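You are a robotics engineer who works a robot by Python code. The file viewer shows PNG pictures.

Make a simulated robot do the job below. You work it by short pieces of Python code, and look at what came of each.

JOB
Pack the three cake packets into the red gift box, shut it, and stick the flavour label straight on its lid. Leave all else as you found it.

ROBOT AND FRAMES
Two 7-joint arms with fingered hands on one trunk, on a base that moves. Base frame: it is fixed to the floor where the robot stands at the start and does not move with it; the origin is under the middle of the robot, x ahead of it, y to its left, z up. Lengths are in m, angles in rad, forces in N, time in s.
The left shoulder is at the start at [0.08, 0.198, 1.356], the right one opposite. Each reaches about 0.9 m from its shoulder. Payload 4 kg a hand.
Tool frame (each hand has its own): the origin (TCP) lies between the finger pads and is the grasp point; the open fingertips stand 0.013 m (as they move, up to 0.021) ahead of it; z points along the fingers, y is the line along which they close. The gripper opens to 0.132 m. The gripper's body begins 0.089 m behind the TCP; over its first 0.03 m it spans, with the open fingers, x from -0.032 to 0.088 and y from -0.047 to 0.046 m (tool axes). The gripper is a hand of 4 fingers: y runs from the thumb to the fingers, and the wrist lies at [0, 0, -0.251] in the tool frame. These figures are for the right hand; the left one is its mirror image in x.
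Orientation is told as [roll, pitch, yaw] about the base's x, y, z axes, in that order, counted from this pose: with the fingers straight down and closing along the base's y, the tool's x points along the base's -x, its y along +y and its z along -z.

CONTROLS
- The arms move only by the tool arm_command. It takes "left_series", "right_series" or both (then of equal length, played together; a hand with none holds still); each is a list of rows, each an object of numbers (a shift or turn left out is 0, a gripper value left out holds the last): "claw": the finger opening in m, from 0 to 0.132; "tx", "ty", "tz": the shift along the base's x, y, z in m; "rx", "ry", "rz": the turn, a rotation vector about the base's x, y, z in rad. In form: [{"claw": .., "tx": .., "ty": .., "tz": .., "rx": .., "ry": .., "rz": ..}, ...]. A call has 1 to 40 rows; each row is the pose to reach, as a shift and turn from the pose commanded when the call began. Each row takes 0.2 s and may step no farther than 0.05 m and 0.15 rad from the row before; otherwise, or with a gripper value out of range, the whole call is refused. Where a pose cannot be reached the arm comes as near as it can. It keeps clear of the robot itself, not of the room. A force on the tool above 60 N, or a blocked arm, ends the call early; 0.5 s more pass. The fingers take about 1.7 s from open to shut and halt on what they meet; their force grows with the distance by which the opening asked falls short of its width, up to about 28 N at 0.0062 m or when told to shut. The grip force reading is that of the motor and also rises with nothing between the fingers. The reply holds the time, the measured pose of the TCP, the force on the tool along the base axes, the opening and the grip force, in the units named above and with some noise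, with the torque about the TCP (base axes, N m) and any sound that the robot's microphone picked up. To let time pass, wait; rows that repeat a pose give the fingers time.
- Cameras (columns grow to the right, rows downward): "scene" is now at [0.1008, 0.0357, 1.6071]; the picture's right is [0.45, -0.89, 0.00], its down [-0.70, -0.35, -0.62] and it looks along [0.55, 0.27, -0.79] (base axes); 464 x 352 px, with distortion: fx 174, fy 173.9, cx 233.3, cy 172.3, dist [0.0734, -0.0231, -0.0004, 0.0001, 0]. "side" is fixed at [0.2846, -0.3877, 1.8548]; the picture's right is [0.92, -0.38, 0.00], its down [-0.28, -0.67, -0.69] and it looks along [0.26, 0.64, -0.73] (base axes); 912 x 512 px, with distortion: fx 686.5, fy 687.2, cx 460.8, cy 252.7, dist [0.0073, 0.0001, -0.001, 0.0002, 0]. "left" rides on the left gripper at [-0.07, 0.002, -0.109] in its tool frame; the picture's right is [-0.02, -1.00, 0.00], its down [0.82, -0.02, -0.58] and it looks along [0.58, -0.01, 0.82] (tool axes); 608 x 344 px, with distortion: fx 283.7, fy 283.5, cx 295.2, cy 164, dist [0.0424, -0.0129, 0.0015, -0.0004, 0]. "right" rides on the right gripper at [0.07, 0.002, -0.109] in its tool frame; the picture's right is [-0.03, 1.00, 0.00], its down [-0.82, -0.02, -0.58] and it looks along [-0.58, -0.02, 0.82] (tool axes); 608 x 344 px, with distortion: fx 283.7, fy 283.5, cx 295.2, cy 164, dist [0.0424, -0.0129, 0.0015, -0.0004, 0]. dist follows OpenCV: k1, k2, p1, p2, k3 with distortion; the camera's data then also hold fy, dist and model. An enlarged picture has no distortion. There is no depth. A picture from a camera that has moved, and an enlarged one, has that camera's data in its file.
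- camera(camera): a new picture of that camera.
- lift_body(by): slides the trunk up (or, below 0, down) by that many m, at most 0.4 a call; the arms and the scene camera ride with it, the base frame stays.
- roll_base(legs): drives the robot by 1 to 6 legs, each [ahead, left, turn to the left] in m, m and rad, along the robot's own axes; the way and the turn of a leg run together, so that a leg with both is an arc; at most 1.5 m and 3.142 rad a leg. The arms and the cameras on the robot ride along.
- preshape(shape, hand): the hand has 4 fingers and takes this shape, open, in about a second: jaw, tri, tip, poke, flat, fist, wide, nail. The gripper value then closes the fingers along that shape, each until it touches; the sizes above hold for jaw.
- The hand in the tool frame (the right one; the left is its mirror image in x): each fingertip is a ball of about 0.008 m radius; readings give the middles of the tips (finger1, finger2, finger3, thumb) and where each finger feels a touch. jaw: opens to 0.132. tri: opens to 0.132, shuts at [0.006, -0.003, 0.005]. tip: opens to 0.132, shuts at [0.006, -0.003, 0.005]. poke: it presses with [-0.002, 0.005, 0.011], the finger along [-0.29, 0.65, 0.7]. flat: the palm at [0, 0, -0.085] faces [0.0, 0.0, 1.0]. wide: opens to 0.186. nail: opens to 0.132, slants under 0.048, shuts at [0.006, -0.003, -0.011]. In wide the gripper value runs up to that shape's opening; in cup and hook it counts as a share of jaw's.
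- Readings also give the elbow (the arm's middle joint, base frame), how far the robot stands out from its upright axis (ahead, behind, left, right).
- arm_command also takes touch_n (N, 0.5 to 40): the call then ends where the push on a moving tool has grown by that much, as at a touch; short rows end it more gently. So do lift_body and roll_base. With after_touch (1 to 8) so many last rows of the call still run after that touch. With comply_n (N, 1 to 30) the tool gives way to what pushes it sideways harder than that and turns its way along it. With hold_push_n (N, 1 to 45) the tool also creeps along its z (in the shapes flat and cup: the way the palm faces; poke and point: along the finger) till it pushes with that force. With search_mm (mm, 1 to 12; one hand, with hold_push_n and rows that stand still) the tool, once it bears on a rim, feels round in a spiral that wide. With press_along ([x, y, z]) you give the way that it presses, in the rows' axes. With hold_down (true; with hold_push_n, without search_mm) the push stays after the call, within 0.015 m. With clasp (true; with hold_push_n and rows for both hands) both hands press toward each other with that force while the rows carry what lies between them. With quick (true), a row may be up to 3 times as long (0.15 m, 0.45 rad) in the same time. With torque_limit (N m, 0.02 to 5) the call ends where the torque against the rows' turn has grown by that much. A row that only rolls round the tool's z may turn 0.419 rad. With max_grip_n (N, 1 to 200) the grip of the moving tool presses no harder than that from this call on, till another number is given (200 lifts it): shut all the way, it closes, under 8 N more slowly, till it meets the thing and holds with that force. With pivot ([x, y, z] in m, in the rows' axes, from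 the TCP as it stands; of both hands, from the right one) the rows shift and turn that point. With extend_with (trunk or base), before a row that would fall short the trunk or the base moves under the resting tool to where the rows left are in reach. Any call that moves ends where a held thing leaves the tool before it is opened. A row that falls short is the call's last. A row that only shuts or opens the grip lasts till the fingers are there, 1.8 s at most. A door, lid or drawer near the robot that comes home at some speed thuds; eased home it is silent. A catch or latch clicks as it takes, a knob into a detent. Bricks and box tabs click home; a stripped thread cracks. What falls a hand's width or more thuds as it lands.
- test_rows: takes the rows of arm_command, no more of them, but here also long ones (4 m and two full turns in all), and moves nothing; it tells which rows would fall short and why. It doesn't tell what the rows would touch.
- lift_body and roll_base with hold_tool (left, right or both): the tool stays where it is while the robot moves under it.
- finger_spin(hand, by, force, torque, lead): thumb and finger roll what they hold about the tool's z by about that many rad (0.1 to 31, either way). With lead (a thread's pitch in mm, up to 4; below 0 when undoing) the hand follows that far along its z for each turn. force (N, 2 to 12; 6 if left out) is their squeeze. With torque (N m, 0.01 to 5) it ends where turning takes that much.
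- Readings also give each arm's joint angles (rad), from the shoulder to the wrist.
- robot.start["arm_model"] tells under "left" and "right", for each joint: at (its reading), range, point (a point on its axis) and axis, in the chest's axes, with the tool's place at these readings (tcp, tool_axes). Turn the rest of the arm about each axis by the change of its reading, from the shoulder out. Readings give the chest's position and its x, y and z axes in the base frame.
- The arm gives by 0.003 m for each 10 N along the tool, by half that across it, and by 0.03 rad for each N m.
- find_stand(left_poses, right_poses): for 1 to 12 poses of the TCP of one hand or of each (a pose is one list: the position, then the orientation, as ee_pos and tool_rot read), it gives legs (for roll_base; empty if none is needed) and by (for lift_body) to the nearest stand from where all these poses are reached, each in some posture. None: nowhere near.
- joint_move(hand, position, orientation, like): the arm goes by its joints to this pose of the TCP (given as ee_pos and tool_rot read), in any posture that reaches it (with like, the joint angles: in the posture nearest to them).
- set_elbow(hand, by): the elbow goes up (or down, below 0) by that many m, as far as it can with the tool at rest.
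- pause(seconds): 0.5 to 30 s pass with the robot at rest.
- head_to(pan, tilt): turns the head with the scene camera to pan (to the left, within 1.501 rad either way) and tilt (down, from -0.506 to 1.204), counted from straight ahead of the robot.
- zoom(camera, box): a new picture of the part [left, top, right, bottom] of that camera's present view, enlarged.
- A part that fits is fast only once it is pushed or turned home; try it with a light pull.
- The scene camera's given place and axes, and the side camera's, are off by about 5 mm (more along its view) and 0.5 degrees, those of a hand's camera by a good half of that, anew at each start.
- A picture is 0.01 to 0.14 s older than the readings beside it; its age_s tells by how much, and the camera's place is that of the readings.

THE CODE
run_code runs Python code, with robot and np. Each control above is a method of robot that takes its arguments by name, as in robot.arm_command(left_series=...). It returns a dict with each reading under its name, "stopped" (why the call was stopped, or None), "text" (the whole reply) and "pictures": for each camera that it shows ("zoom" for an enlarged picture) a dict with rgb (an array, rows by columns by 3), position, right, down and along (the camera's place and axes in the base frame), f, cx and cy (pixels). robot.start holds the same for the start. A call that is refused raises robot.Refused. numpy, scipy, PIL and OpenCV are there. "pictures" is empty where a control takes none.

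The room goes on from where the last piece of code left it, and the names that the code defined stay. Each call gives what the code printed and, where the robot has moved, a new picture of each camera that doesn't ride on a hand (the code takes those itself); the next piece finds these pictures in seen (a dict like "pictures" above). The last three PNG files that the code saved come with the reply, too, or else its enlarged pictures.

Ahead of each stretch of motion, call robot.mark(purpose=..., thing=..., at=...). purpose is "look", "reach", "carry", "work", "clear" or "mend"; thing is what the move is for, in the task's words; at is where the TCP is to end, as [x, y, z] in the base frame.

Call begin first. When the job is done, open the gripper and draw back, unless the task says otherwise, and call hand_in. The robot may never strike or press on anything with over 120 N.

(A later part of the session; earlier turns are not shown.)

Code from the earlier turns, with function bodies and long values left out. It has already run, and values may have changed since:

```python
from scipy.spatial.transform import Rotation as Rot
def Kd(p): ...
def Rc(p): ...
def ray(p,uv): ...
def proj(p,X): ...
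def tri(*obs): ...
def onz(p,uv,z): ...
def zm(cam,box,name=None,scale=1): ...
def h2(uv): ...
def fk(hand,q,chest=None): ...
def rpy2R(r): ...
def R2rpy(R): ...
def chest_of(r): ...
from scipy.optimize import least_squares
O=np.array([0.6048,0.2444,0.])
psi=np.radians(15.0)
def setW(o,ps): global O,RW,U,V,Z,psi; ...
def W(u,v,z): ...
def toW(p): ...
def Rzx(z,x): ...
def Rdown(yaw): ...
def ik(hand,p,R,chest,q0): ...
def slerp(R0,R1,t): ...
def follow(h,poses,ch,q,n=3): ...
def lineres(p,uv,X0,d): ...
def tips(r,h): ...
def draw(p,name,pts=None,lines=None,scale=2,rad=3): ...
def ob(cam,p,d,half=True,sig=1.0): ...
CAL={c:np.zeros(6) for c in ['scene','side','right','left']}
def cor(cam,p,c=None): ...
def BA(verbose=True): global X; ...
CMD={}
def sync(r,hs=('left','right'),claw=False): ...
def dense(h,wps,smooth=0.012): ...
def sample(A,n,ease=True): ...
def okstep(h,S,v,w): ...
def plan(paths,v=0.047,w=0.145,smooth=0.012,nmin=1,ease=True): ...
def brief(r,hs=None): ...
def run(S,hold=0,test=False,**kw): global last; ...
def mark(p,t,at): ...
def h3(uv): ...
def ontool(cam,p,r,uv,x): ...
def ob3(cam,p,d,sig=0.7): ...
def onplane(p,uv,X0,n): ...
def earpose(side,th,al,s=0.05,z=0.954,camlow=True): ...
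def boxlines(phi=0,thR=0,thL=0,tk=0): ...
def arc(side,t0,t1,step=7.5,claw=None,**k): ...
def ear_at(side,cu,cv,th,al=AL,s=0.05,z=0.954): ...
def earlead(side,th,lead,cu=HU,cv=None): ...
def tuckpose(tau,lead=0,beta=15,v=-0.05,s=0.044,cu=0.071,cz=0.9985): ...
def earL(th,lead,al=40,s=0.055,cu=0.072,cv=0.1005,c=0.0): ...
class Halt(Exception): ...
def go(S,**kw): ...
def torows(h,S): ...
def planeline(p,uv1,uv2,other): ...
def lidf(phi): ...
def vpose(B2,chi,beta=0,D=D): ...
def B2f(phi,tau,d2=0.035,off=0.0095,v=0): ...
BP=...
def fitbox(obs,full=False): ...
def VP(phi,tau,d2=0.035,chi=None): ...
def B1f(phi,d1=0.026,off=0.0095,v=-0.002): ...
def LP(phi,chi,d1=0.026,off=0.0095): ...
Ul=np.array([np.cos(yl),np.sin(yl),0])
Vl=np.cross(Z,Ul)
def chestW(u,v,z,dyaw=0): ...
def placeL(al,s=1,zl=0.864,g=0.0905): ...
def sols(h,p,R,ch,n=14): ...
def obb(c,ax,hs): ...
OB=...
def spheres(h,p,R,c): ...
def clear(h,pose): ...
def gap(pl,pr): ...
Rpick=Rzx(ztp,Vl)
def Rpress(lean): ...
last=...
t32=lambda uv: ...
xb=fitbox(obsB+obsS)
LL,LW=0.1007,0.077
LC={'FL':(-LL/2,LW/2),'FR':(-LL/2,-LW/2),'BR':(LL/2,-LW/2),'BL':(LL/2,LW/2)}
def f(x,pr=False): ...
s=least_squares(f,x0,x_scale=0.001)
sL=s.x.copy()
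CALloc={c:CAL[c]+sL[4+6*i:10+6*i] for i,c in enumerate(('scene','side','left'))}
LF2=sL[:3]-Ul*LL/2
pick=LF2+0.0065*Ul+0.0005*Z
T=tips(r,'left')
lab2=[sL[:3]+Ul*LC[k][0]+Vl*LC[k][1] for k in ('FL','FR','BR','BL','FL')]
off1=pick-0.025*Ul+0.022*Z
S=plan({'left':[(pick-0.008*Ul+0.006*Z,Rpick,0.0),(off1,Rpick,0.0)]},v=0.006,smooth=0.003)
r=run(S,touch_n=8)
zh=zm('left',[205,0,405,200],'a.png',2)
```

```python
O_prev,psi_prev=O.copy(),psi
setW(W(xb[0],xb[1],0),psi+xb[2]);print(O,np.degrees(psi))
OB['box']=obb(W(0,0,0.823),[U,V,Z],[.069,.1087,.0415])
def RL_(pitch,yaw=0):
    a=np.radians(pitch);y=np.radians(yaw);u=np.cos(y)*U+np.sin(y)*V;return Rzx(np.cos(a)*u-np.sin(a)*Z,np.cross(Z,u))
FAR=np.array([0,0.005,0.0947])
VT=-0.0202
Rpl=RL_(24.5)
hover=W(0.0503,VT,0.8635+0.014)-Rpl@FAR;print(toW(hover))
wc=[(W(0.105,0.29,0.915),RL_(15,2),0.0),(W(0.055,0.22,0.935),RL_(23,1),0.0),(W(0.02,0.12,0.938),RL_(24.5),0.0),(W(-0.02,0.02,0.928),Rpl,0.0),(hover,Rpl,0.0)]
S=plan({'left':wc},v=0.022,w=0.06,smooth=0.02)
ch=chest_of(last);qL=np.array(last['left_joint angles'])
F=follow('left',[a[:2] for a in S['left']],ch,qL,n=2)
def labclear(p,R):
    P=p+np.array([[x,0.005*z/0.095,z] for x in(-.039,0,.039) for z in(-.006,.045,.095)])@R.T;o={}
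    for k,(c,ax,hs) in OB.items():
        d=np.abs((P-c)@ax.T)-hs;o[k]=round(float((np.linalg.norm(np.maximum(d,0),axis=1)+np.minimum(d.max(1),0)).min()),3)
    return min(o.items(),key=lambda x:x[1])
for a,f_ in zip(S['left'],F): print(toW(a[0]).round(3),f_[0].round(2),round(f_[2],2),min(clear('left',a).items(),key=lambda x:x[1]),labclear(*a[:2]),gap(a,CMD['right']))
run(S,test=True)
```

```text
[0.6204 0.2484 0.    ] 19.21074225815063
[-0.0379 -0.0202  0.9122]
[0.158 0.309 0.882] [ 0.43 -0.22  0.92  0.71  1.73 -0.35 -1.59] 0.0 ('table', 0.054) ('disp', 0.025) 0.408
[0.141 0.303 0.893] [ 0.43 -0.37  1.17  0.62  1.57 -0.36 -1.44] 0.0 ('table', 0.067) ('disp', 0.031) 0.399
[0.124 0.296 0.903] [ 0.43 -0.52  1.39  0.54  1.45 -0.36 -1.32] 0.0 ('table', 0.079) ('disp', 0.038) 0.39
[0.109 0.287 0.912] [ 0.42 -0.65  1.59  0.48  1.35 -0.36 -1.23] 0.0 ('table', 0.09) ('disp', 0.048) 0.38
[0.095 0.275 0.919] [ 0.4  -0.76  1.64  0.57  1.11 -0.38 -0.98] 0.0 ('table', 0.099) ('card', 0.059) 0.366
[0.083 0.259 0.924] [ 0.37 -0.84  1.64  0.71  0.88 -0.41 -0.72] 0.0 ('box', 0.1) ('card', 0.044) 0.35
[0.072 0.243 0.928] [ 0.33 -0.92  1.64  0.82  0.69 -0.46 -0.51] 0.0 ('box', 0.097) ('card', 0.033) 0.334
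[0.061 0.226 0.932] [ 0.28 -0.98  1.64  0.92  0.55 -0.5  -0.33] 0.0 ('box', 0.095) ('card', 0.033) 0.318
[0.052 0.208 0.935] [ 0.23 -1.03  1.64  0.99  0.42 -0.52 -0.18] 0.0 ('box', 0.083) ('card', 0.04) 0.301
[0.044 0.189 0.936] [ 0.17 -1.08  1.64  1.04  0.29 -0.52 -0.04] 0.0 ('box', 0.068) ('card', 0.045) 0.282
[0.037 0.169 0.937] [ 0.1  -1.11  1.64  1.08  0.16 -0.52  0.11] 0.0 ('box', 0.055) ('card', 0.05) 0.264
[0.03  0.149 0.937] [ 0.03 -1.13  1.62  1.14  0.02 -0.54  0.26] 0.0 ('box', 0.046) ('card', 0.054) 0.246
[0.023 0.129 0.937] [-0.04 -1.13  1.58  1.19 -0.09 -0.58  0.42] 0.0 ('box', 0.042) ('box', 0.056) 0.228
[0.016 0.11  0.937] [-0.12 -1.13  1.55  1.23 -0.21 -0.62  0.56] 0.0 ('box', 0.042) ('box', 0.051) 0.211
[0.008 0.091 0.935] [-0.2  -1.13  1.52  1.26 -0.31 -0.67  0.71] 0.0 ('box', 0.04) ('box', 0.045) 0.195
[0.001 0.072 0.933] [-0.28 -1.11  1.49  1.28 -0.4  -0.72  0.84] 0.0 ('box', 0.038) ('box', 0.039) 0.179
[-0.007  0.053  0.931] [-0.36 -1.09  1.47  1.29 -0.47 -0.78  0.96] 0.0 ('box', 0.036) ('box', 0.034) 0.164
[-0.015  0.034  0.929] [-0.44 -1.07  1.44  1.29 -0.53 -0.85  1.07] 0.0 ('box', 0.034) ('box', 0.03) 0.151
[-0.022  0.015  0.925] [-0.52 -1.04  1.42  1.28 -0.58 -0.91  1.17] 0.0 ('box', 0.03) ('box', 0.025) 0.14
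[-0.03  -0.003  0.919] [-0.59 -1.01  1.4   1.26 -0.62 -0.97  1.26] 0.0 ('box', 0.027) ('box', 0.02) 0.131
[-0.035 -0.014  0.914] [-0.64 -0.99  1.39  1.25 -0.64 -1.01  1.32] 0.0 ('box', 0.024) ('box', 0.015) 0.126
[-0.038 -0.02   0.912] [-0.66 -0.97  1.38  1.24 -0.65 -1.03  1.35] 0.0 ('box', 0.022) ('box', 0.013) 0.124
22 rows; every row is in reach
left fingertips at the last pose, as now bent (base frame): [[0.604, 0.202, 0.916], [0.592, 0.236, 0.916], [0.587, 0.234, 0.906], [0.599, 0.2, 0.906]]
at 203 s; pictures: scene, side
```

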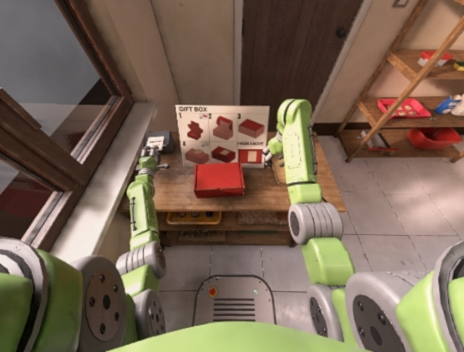

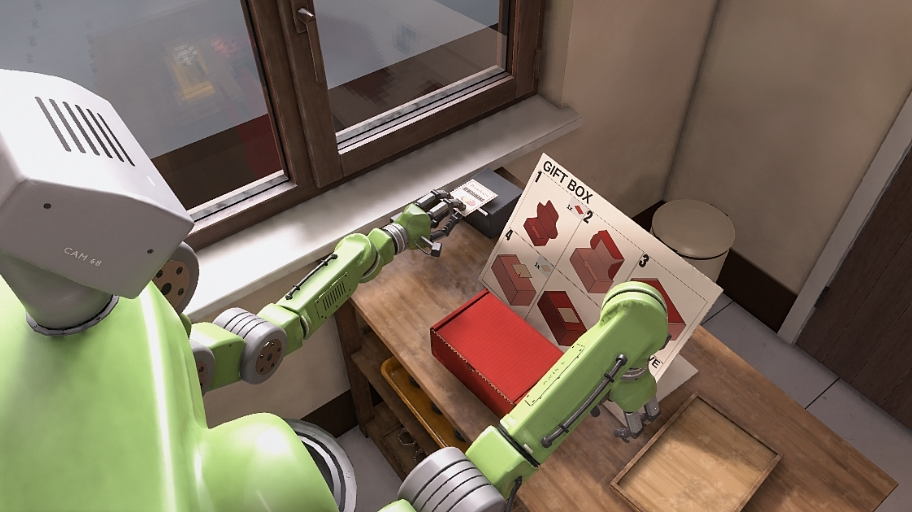

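```python
hd=np.array([np.cos(0.254),np.sin(0.254),0]);qR=np.array(last['right_joint angles'])
def Rpress(lean,side=0):
    l=np.radians(lean);b=np.radians(side);return Rzx(np.cos(b)*(np.sin(l)*U-np.cos(l)*Z)+np.sin(b)*V,U)
def holdpose(u,z,lean,c=0.026,v=VT):
    R=Rpress(lean);return W(u,v,z)-R@np.array([-0.018,0,0.005]),R,c
place=hover-0.014*Z
svL=list(CMD['left'])
for bk in (0.08,0.10,0.12):
    c=(ch[0]-bk*hd,ch[1]);CMD['left']=[svL[0]-bk*hd,svL[1],0.0]
    wc=[(W(0.062,0.27,0.915),RL_(18,2),0.0),(W(0.048,0.19,0.935),RL_(24.5),0.0),(W(0.015,0.09,0.936),Rpl,0.0),(W(-0.025,0.005,0.925),Rpl,0.0),(hover,Rpl,0.0)]
    S=plan({'left':wc},v=0.03,w=0.08,smooth=0.02)
    F=follow('left',[a[:2] for a in S['left']],c,qL,n=2);print('back',bk,len(F))
    for a,f_ in list(zip(S['left'],F))[1::2]: print('  ',toW(a[0]).round(3),f_[0].round(2),min(clear('left',a).items(),key=lambda x:x[1]),labclear(*a[:2]))
    for lean in (10,15,20):
        hp=holdpose(0.033,0.879,lean);Fr=follow('right',[hp[:2]],c,qR,n=5)[0]
        print('  right',lean,Fr[0].round(2),round(Fr[1],2),gap((place,Rpl,0.0),hp),clear('right',hp)['card'])
CMD['left']=svL
```

```text
back 0.08 17
   [0.073 0.292 0.898] [ 0.38 -0.39  1.35  0.43  1.47 -0.3  -1.37] ('table', 0.074) ('disp', 0.065)
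   [0.059 0.251 0.919] [ 0.29 -0.57  1.64  0.38  0.74 -0.32 -0.62] ('box', 0.092) ('card', 0.044)
   [0.05  0.204 0.931] [ 0.18 -0.65  1.64  0.57  0.33 -0.47 -0.11] ('box', 0.078) ('card', 0.039)
   [0.037 0.157 0.935] [ 0.05 -0.71  1.64  0.68  0.07 -0.54  0.21] ('box', 0.048) ('card', 0.048)
   [0.022 0.11  0.936] [-0.09 -0.76  1.62  0.76 -0.17 -0.58  0.51] ('box', 0.041) ('box', 0.055)
   [0.003 0.065 0.933] [-0.23 -0.78  1.58  0.84 -0.37 -0.67  0.77] ('box', 0.038) ('box', 0.04)
   [-0.018  0.021  0.926] [-0.38 -0.77  1.53  0.88 -0.51 -0.77  1.  ] ('box', 0.032) ('box', 0.027)
   [-0.035 -0.014  0.915] [-0.49 -0.74  1.47  0.88 -0.61 -0.86  1.17] ('box', 0.025) ('box', 0.016)
  right 10 [-0.42  0.98  0.27  0.38  2.53  1.77 -1.78] 0.0 0.041 0.067
  right 15 [-0.43  0.78  0.46  0.48  2.5   1.77 -1.77] 0.0 0.032 0.069
  right 20 [-0.45  0.63  0.57  0.56  2.49  1.73 -1.74] 0.0 0.022 0.072
back 0.1 17
   [0.064 0.292 0.898] [ 0.37 -0.33  1.32  0.4   1.48 -0.28 -1.38] ('table', 0.074) ('sill', 0.071)
   [0.059 0.251 0.919] [ 0.28 -0.45  1.64  0.24  0.77 -0.28 -0.67] ('box', 0.092) ('card', 0.044)
   [0.05  0.204 0.931] [ 0.17 -0.54  1.64  0.44  0.31 -0.44 -0.11] ('box', 0.078) ('card', 0.039)
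   [0.037 0.157 0.935] [ 0.05 -0.61  1.64  0.56  0.06 -0.51  0.21] ('box', 0.048) ('card', 0.048)
   [0.022 0.11  0.936] [-0.08 -0.67  1.63  0.64 -0.18 -0.56  0.5 ] ('box', 0.041) ('box', 0.055)
   [0.003 0.065 0.933] [-0.22 -0.69  1.59  0.72 -0.37 -0.65  0.76] ('box', 0.038) ('box', 0.04)
   [-0.018  0.021  0.926] [-0.36 -0.69  1.54  0.77 -0.51 -0.74  0.98] ('box', 0.032) ('box', 0.027)
   [-0.035 -0.014  0.915] [-0.47 -0.66  1.48  0.78 -0.61 -0.82  1.15] ('box', 0.025) ('box', 0.016)
  right 10 [-0.41  1.37 -0.21  0.33  2.62  1.57 -1.7 ] 0.09 0.041 0.067
  right 15 [-0.42  0.95  0.29  0.4   2.55  1.67 -1.73] 0.0 0.032 0.069
  right 20 [-0.43  0.77  0.45  0.5   2.52  1.66 -1.72] 0.0 0.022 0.072
back 0.12 17
   [0.055 0.293 0.898] [ 0.36 -0.28  1.29  0.37  1.48 -0.27 -1.4 ] ('table', 0.074) ('sill', 0.071)
   [0.058 0.251 0.919] [ 0.26 -0.32  1.64  0.05  0.86 -0.23 -0.79] ('box', 0.092) ('card', 0.044)
   [0.05  0.204 0.931] [ 0.16 -0.42  1.64  0.29  0.3  -0.39 -0.11] ('box', 0.078) ('card', 0.039)
   [0.037 0.157 0.935] [ 0.05 -0.5   1.64  0.42  0.04 -0.48  0.21] ('box', 0.048) ('card', 0.048)
   [0.022 0.11  0.936] [-0.08 -0.56  1.63  0.51 -0.19 -0.54  0.5 ] ('box', 0.041) ('box', 0.055)
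   [0.003 0.065 0.933] [-0.21 -0.59  1.6   0.59 -0.38 -0.62  0.75] ('box', 0.038) ('box', 0.04)
   [-0.018  0.021  0.926] [-0.34 -0.6   1.55  0.65 -0.52 -0.71  0.97] ('box', 0.032) ('box', 0.027)
   [-0.035 -0.014  0.915] [-0.44 -0.58  1.49  0.67 -0.61 -0.79  1.13] ('box', 0.025) ('box', 0.016)
  right 10 [-0.4   1.37 -0.21  0.33  2.64  1.54 -1.7 ] 1.51 0.041 0.067
  right 15 [-0.41  1.28 -0.1   0.33  2.62  1.5  -1.66] 0.0 0.032 0.069
  right 20 [-0.42  0.93  0.29  0.42  2.56  1.56 -1.68] 0.0 0.022 0.072
at 203 s; pictures: none, as the robot has not moved
```

```python
mark('carry','flavour label',hover)
r=robot.roll_base(legs=[[-0.10,0,0]]);last=r;sync(r);brief(r);print(r['robot x, y, heading'],r['chest position'])
assert not r['stopped']
wc=[(W(0.060,0.27,0.915),RL_(18,2),0.0),(W(0.046,0.19,0.935),RL_(24.5),0.0),(W(0.015,0.09,0.936),Rpl,0.0),(W(-0.025,0.005,0.925),Rpl,0.0),(hover,Rpl,0.0)]
S=plan({'left':wc},v=0.03,w=0.06,smooth=0.02)
print(min((labclear(*a[:2]) for a in S['left']),key=lambda x:x[1]),len(S['left']))
t=run(S,test=True)
if 'every row is in reach' in t['text']:
    r=go(S)
    zb=zm('side',[420,280,590,430],'a.png',2)
    zb2=zm('scene',[192,140,256,188],'c.png',3)
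    zh=zm('left',[140,0,470,344],'b.png',2)
```

```text
t 204.7 stopped: None
left W [0.0656 0.319  0.8778] err [0. 0. 0.] 0.0 F [ 0.3  0.6 -0.2] T [ 0.   -0.02 -0.03] w 0.0001 g 11.9 q [ 0.43 -0.14  0.8   0.76  1.81 -0.36 -1.67]
right W [-0.0993 -0.2368  0.9399] err [0. 0. 0.] 0.0 F [ 0.3 -0.2 -0.9] T [ 0.01  0.04 -0.03] w 0.0303 g 0.0 q [-0.05  0.02  1.32  0.67  2.2   2.45 -2.53]
  > left_touch: [[-0.0186, -0.0001, 0.004], [0.018, 0.0002, 0.0053], [0.0181, -0.0008, 0.0046], [-0.018, 0.0001, 0.004]]
  > stops so far: 2
[0.0036, 0.0091, 0.254] [0.0068, 0.0129, 1.2649]
('box', 0.013) 22
22 rows; every row is in reach
left fingertips at the last pose, as now bent (base frame): [[0.604, 0.204, 0.914], [0.592, 0.238, 0.914], [0.587, 0.236, 0.904], [0.6, 0.202, 0.904]]
t 210.2 stopped: None
left W [-0.0352 -0.0186  0.9118] err [ 0.0021  0.0024 -0.0004] 0.003 F [ 0.2 -0.6 -0.2] T [-0.03  0.02  0.  ] w 0.0001 g 12.2 q [-0.48 -0.66  1.48  0.86 -0.54 -0.89  1.11]
  > left_touch: [[-0.0179, -0.0001, 0.0048], [0.0178, 0.0009, 0.005], [0.0185, -0.001, 0.0041], [-0.0179, -0.0002, 0.0048]]
  > left joints allow a turn about the tool's z of: [4.189, -1.92]
  > stops so far: 2
at 210 s; pictures: scene, side, a.png, c.png, b.png
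```

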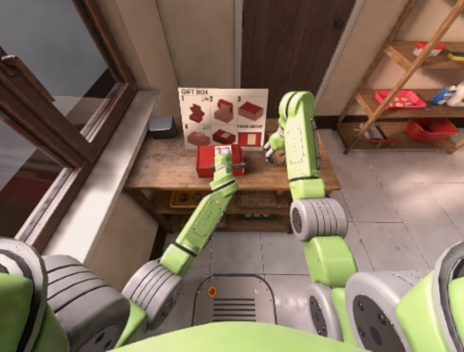

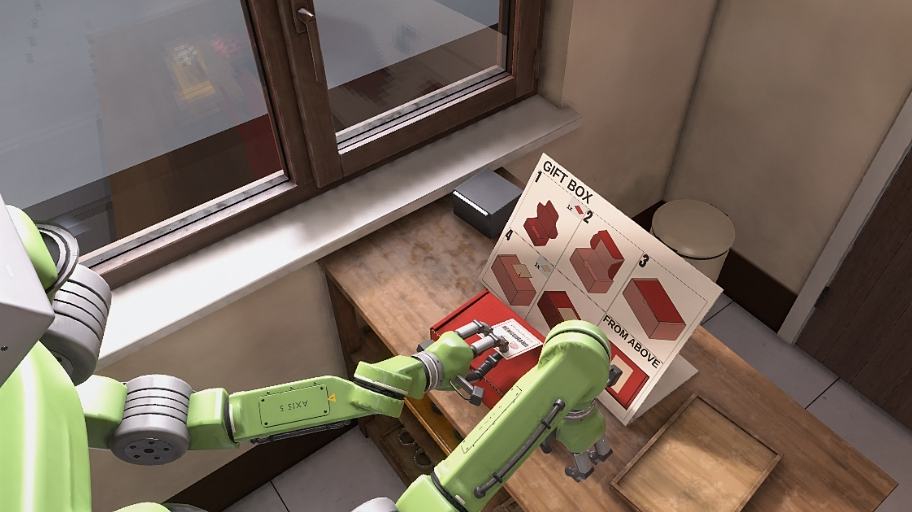

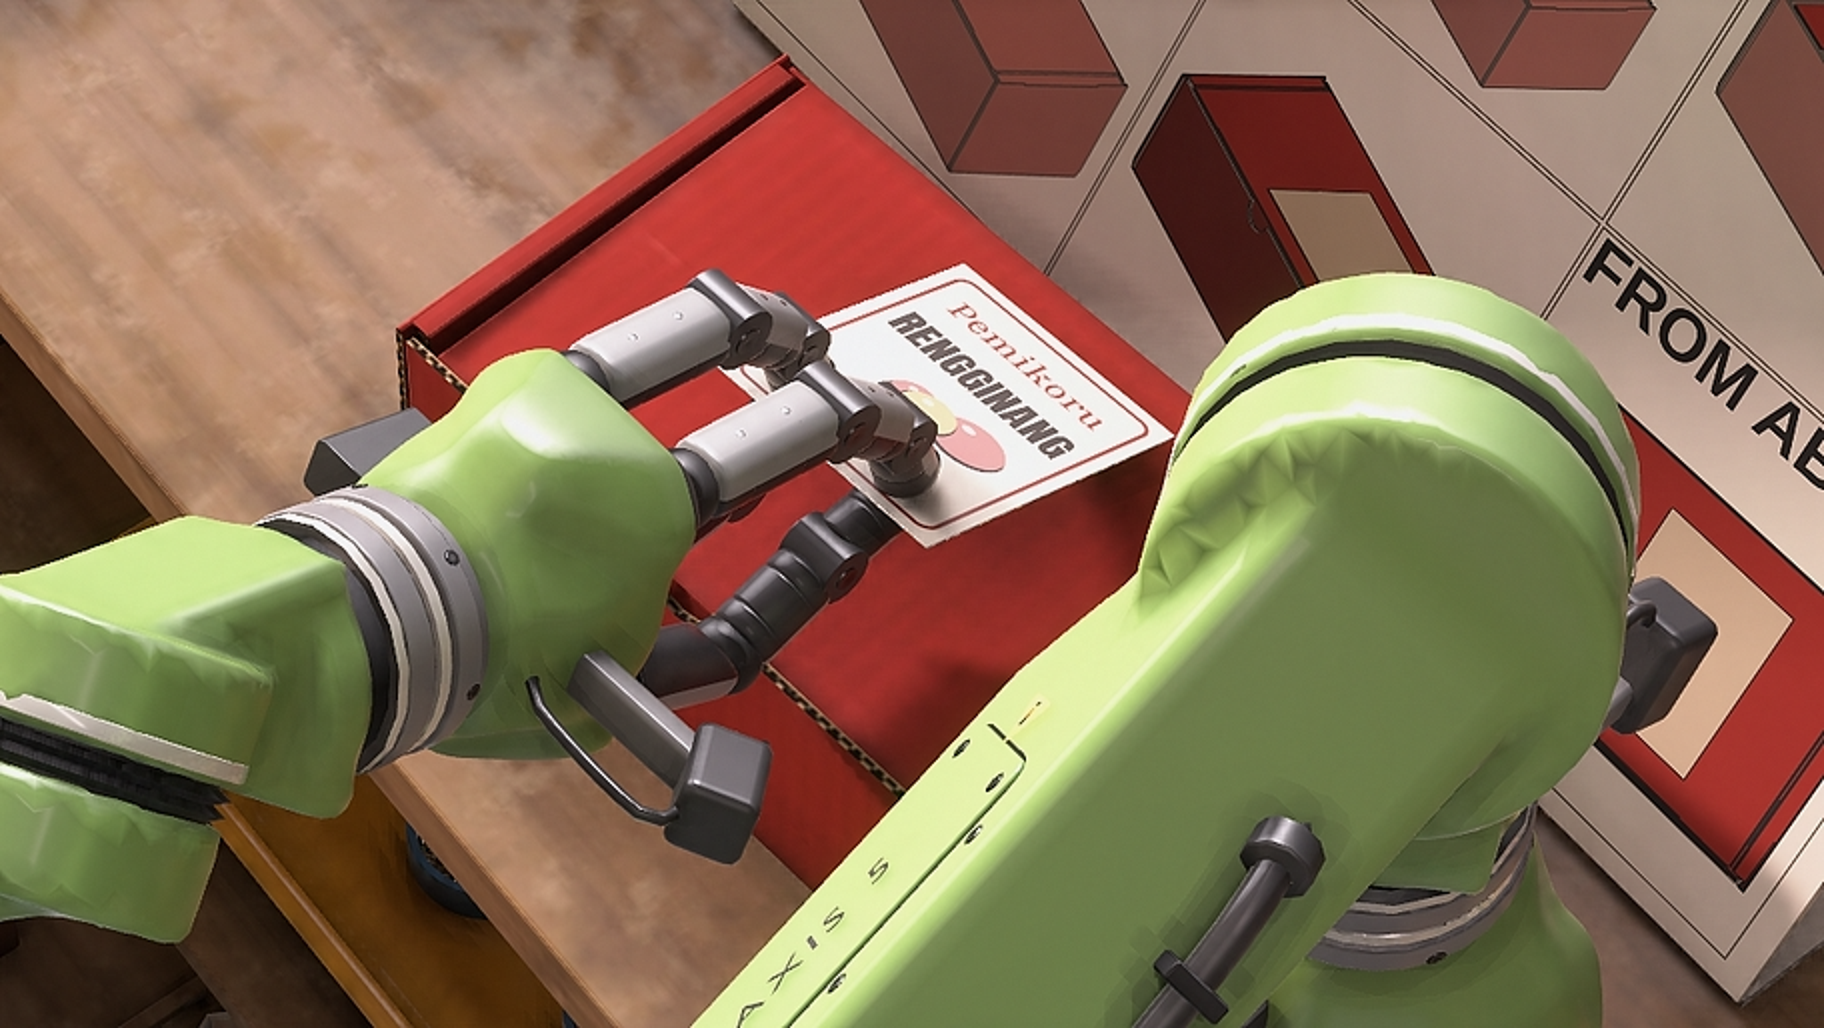

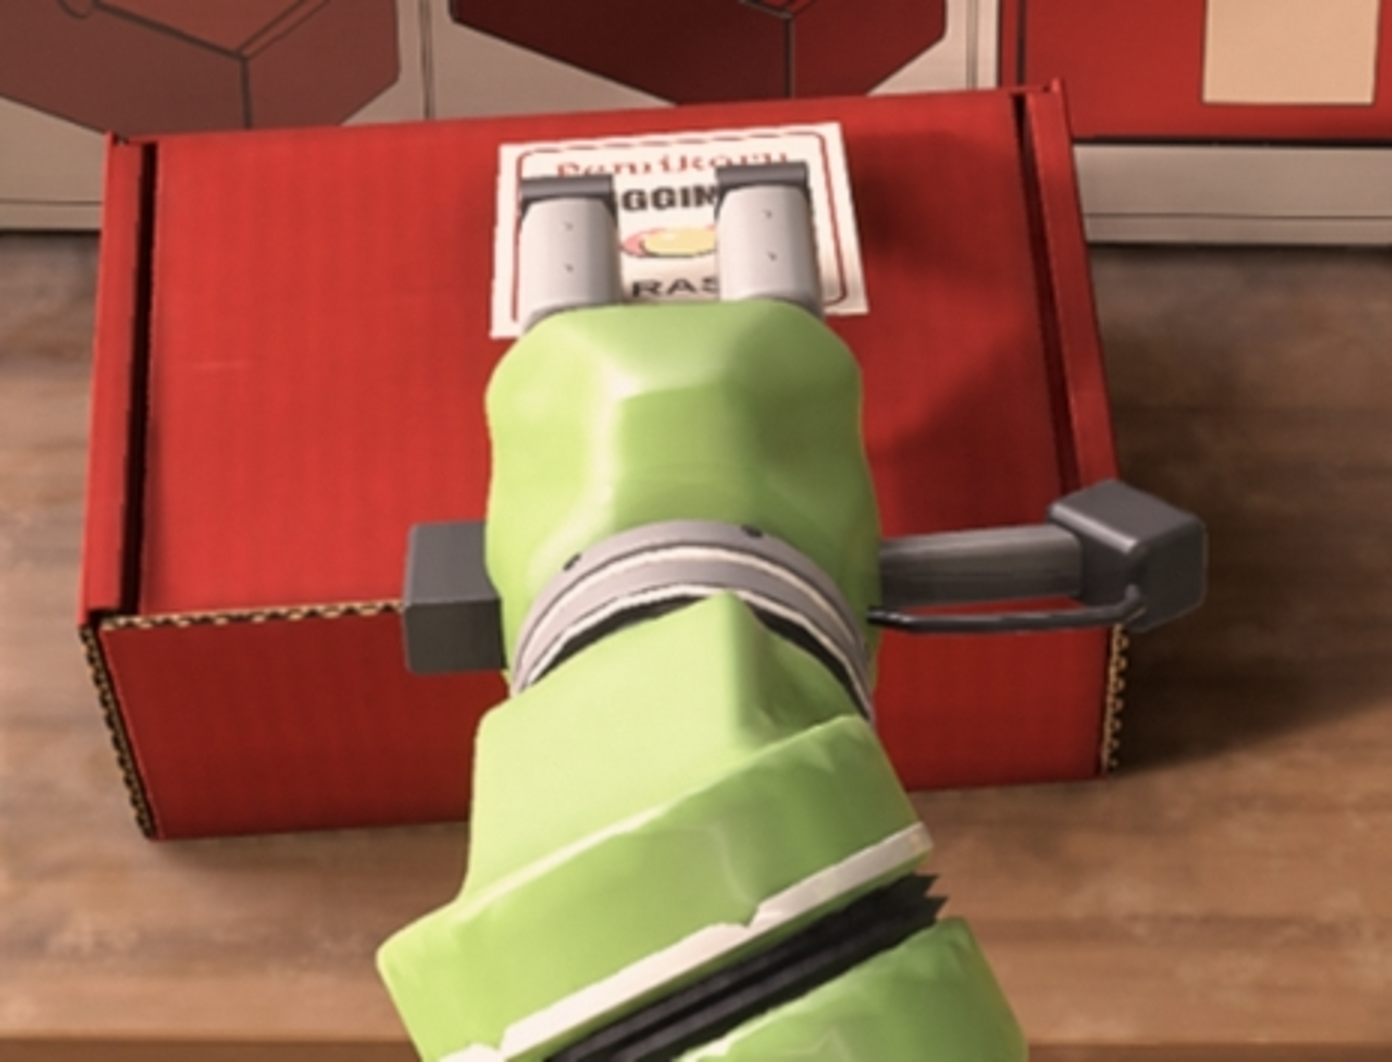

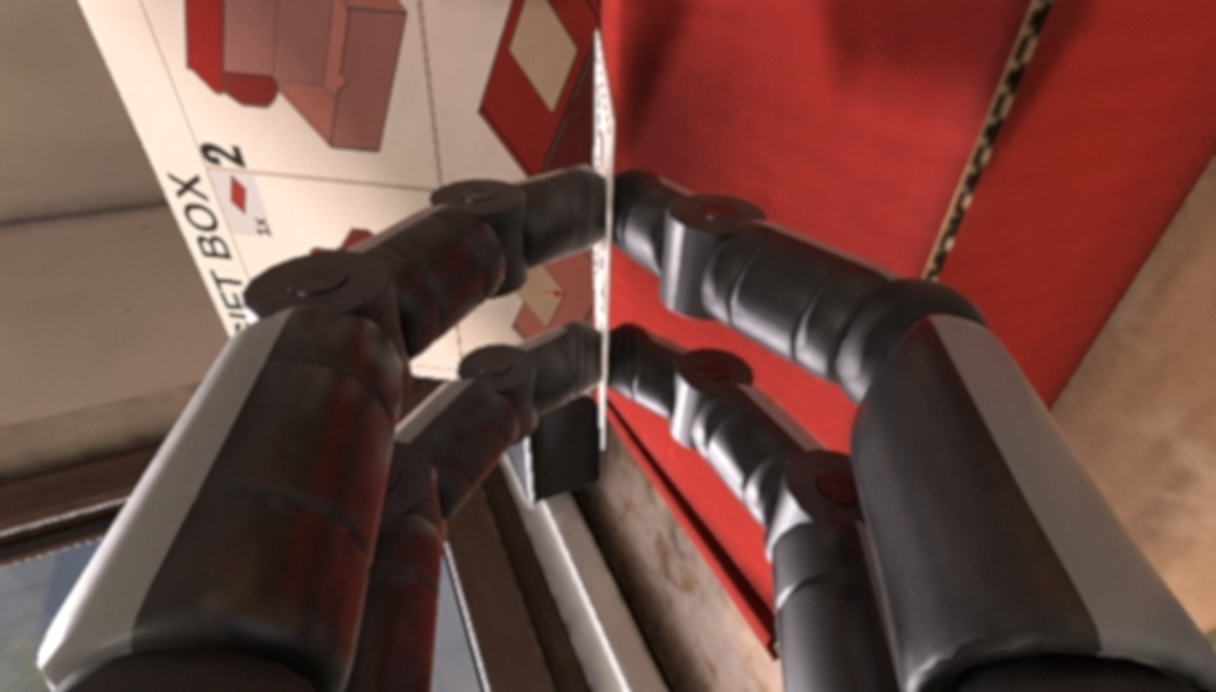

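```python
oS={'BLtop':(109,132),'BRtop':(1059,77),'FLtop':(80,625),'FLbot':(147,838),'FRbot':(1115,772),'BL':(500,144),'BR':(838,123),'FR':(868,313),'FL':(491,338)}
oD={'FLtop':(396,329),'BLtop':(786,55),'FLbot':(410,508),'BL':(962,264),'BR':(1173,437),'FR':(927,547),'FL':(730,372)}
def labpts(x):
    R=RW@Rot.from_euler('zyx',[x[3],x[4],x[5]][::1]).as_matrix() if False else RW@Rot.from_euler('ZYX',x[3:6]).as_matrix()
    return {k:W(*x[:3])+R@np.array([LC[k][0]-LL/2,LC[k][1],0]) for k in LC}
def fitlab(obs,x0,pr=True):
    def f(x,pr=False):
        res=[];L=labpts(x)
        for i,(cam,p,hh,o) in enumerate(obs):
            dc=x[7+6*i:13+6*i];q=cor(cam,p,CAL[cam]+dc)
            for k,uv in o.items():
                P=L[k] if k in L else W(*BP[k]);a,v=ray(q,hh(uv));e=np.cross(P-a,v)*1000;res+=list(e/(0.4 if k in L else 0.8))
                if pr: print(cam,k,np.linalg.norm(e).round(1),end='; ')
            res+=list(dc[:3]/0.003)+list(dc[3:]/0.002)
        res.append(x[6]);return np.array(res)
    s=least_squares(f,np.r_[x0,0,np.zeros(6*len(obs))],x_scale=0.001);f(s.x,pr);print()
    print('far edge',s.x[:3].round(4),'yaw,pitch,roll',np.degrees(s.x[3:6]).round(2));return s.x[:6]
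xl=fitlab([('scene',zb2,h3,oS),('side',zb,h2,oD)],[0.05,-0.02,0.877,0,0.38,0])
for k in LC: print(k,*[toW(a) if i==0 else a for i,a in enumerate(tri((cor('scene',zb2),h3(oS[k])),(cor('side',zb),h2(oD[k]))))])
pm=np.array(last['left_ee_pos']);Rm=rpy2R(last['left_tool_rot'])
print({k:((v-pm)@Rm).round(4) for k,v in labpts(xl).items()})
print(toW(pm),Rot.from_matrix(RW.T@Rm@np.array([[0,1,0],[0,0,1],[1,0,0]])).as_euler('ZYX',degrees=True))
draw(cor('left',zh,CALloc['left']),'b.png',pts=tips(last,'left'),lines=[[labpts(xl)[k] for k in('FL','FR','BR','BL','FL')],boxlines()[4]],rad=30)
```

```text
scene BLtop 0.4; scene BRtop 1.0; scene FLtop 1.6; scene FLbot 1.0; scene FRbot 1.1; scene BL 0.7; scene BR 0.1; scene FR 0.2; scene FL 0.2; side FLtop 1.0; side BLtop 3.1; side FLbot 0.3; side BL 0.9; side BR 1.1; side FR 2.1; side FL 3.7; 
far edge [ 0.0563 -0.0174  0.8662] yaw,pitch,roll [ 0.58 23.44 -0.05]
FL [-0.0343  0.0195  0.9041] [0.0011, 0.0011]
FR [-0.0413 -0.0568  0.9145] [0.0002, 0.0002]
BR [ 0.0498 -0.0564  0.8748] [0.0003, 0.0003]
BL [0.0496 0.0194 0.8744] [0.0004, 0.0004]
{'FL': array([ 0.0388, -0.0056,  0.0011]), 'FR': array([-0.0382, -0.0051,  0.0019]), 'BR': array([-0.0372, -0.003 ,  0.1026]), 'BL': array([ 0.0398, -0.0035,  0.1018])}
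[-0.0352 -0.0186  0.9118] [-0.0594 24.6255  0.063 ]
at 210 s; pictures: b.png
```

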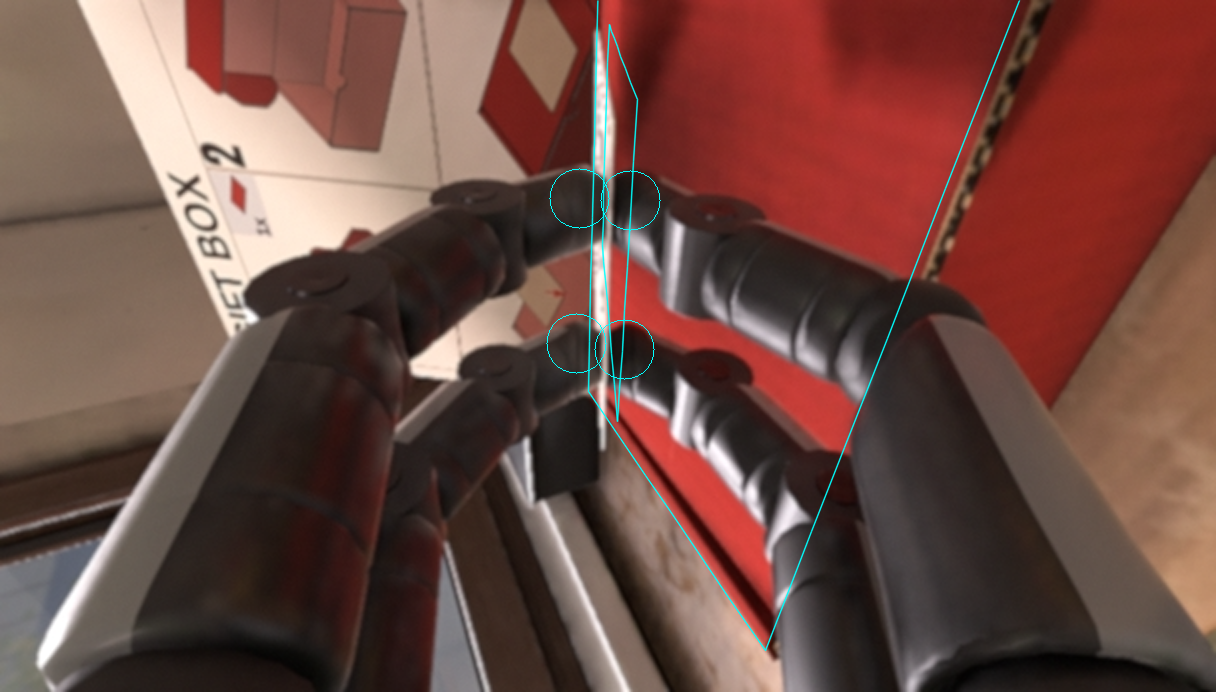

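```python
oD.pop('FL');xl=fitlab([('scene',zb2,h3,oS),('side',zb,h2,oD)],[0.05,-0.02,0.877,0,0.38,0])
print({k:((v-pm)@Rm).round(4) for k,v in labpts(xl).items()})
```

```text
scene BLtop 0.5; scene BRtop 0.6; scene FLtop 1.3; scene FLbot 1.0; scene FRbot 1.5; scene BL 0.6; scene BR 0.5; scene FR 0.3; scene FL 0.5; side FLtop 1.3; side BLtop 1.9; side FLbot 0.3; side BL 0.4; side BR 0.5; side FR 0.4; 
far edge [ 0.0517 -0.0181  0.8716] yaw,pitch,roll [ 0.11 23.82 -0.4 ]
{'FL': array([ 0.0388, -0.0021, -0.0051]), 'FR': array([-0.0382, -0.0014, -0.0049]), 'BR': array([-0.0379,  0.    ,  0.0958]), 'BL': array([ 0.0391, -0.0007,  0.0956])}
at 210 s; pictures: none, as the robot has not moved
```

```python
place=W(-0.0374,-0.0206,0.9008)
mark('carry','flavour label',place)
S=plan({'left':[(place+0.006*Z,Rpl,0.0),(place,Rpl,0.0)]},v=0.003,smooth=0.002)
r=go(S);print(r['left_fingertips'],r['chest position'])
zb=zm('side',[420,280,590,430],'a.png',2)
zb2=zm('scene',[192,140,256,188],'c.png',3)
zh=zm('left',[205,0,405,230],'b.png',2)
```

```text
t 211.7 stopped: None
left W [-0.0356 -0.0187  0.9007] err [ 0.001   0.0024 -0.0001] 0.004 F [-0.5  0.3  0.2] T [ 0.02 -0.05  0.01] w 0.0001 g 12.1 q [-0.49 -0.65  1.45  0.85 -0.57 -0.87  1.13]
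  > left_touch: [[-0.0182, 0.0001, 0.0045], [0.0181, 0.0001, 0.005], [0.0185, -0.0007, 0.0041], [-0.0172, -0.0004, 0.0045]]
  > left joints allow a turn about the tool's z of: [4.189, -1.92]
  > stops so far: 2
[[-0.0182, 0.0048, 0.0055], [0.0177, 0.005, 0.0053], [0.018, -0.0061, 0.0036], [-0.0183, -0.0053, 0.005]] [0.0092, 0.0136, 1.2421]
at 212 s; pictures: scene, side, a.png, c.png, b.png
```

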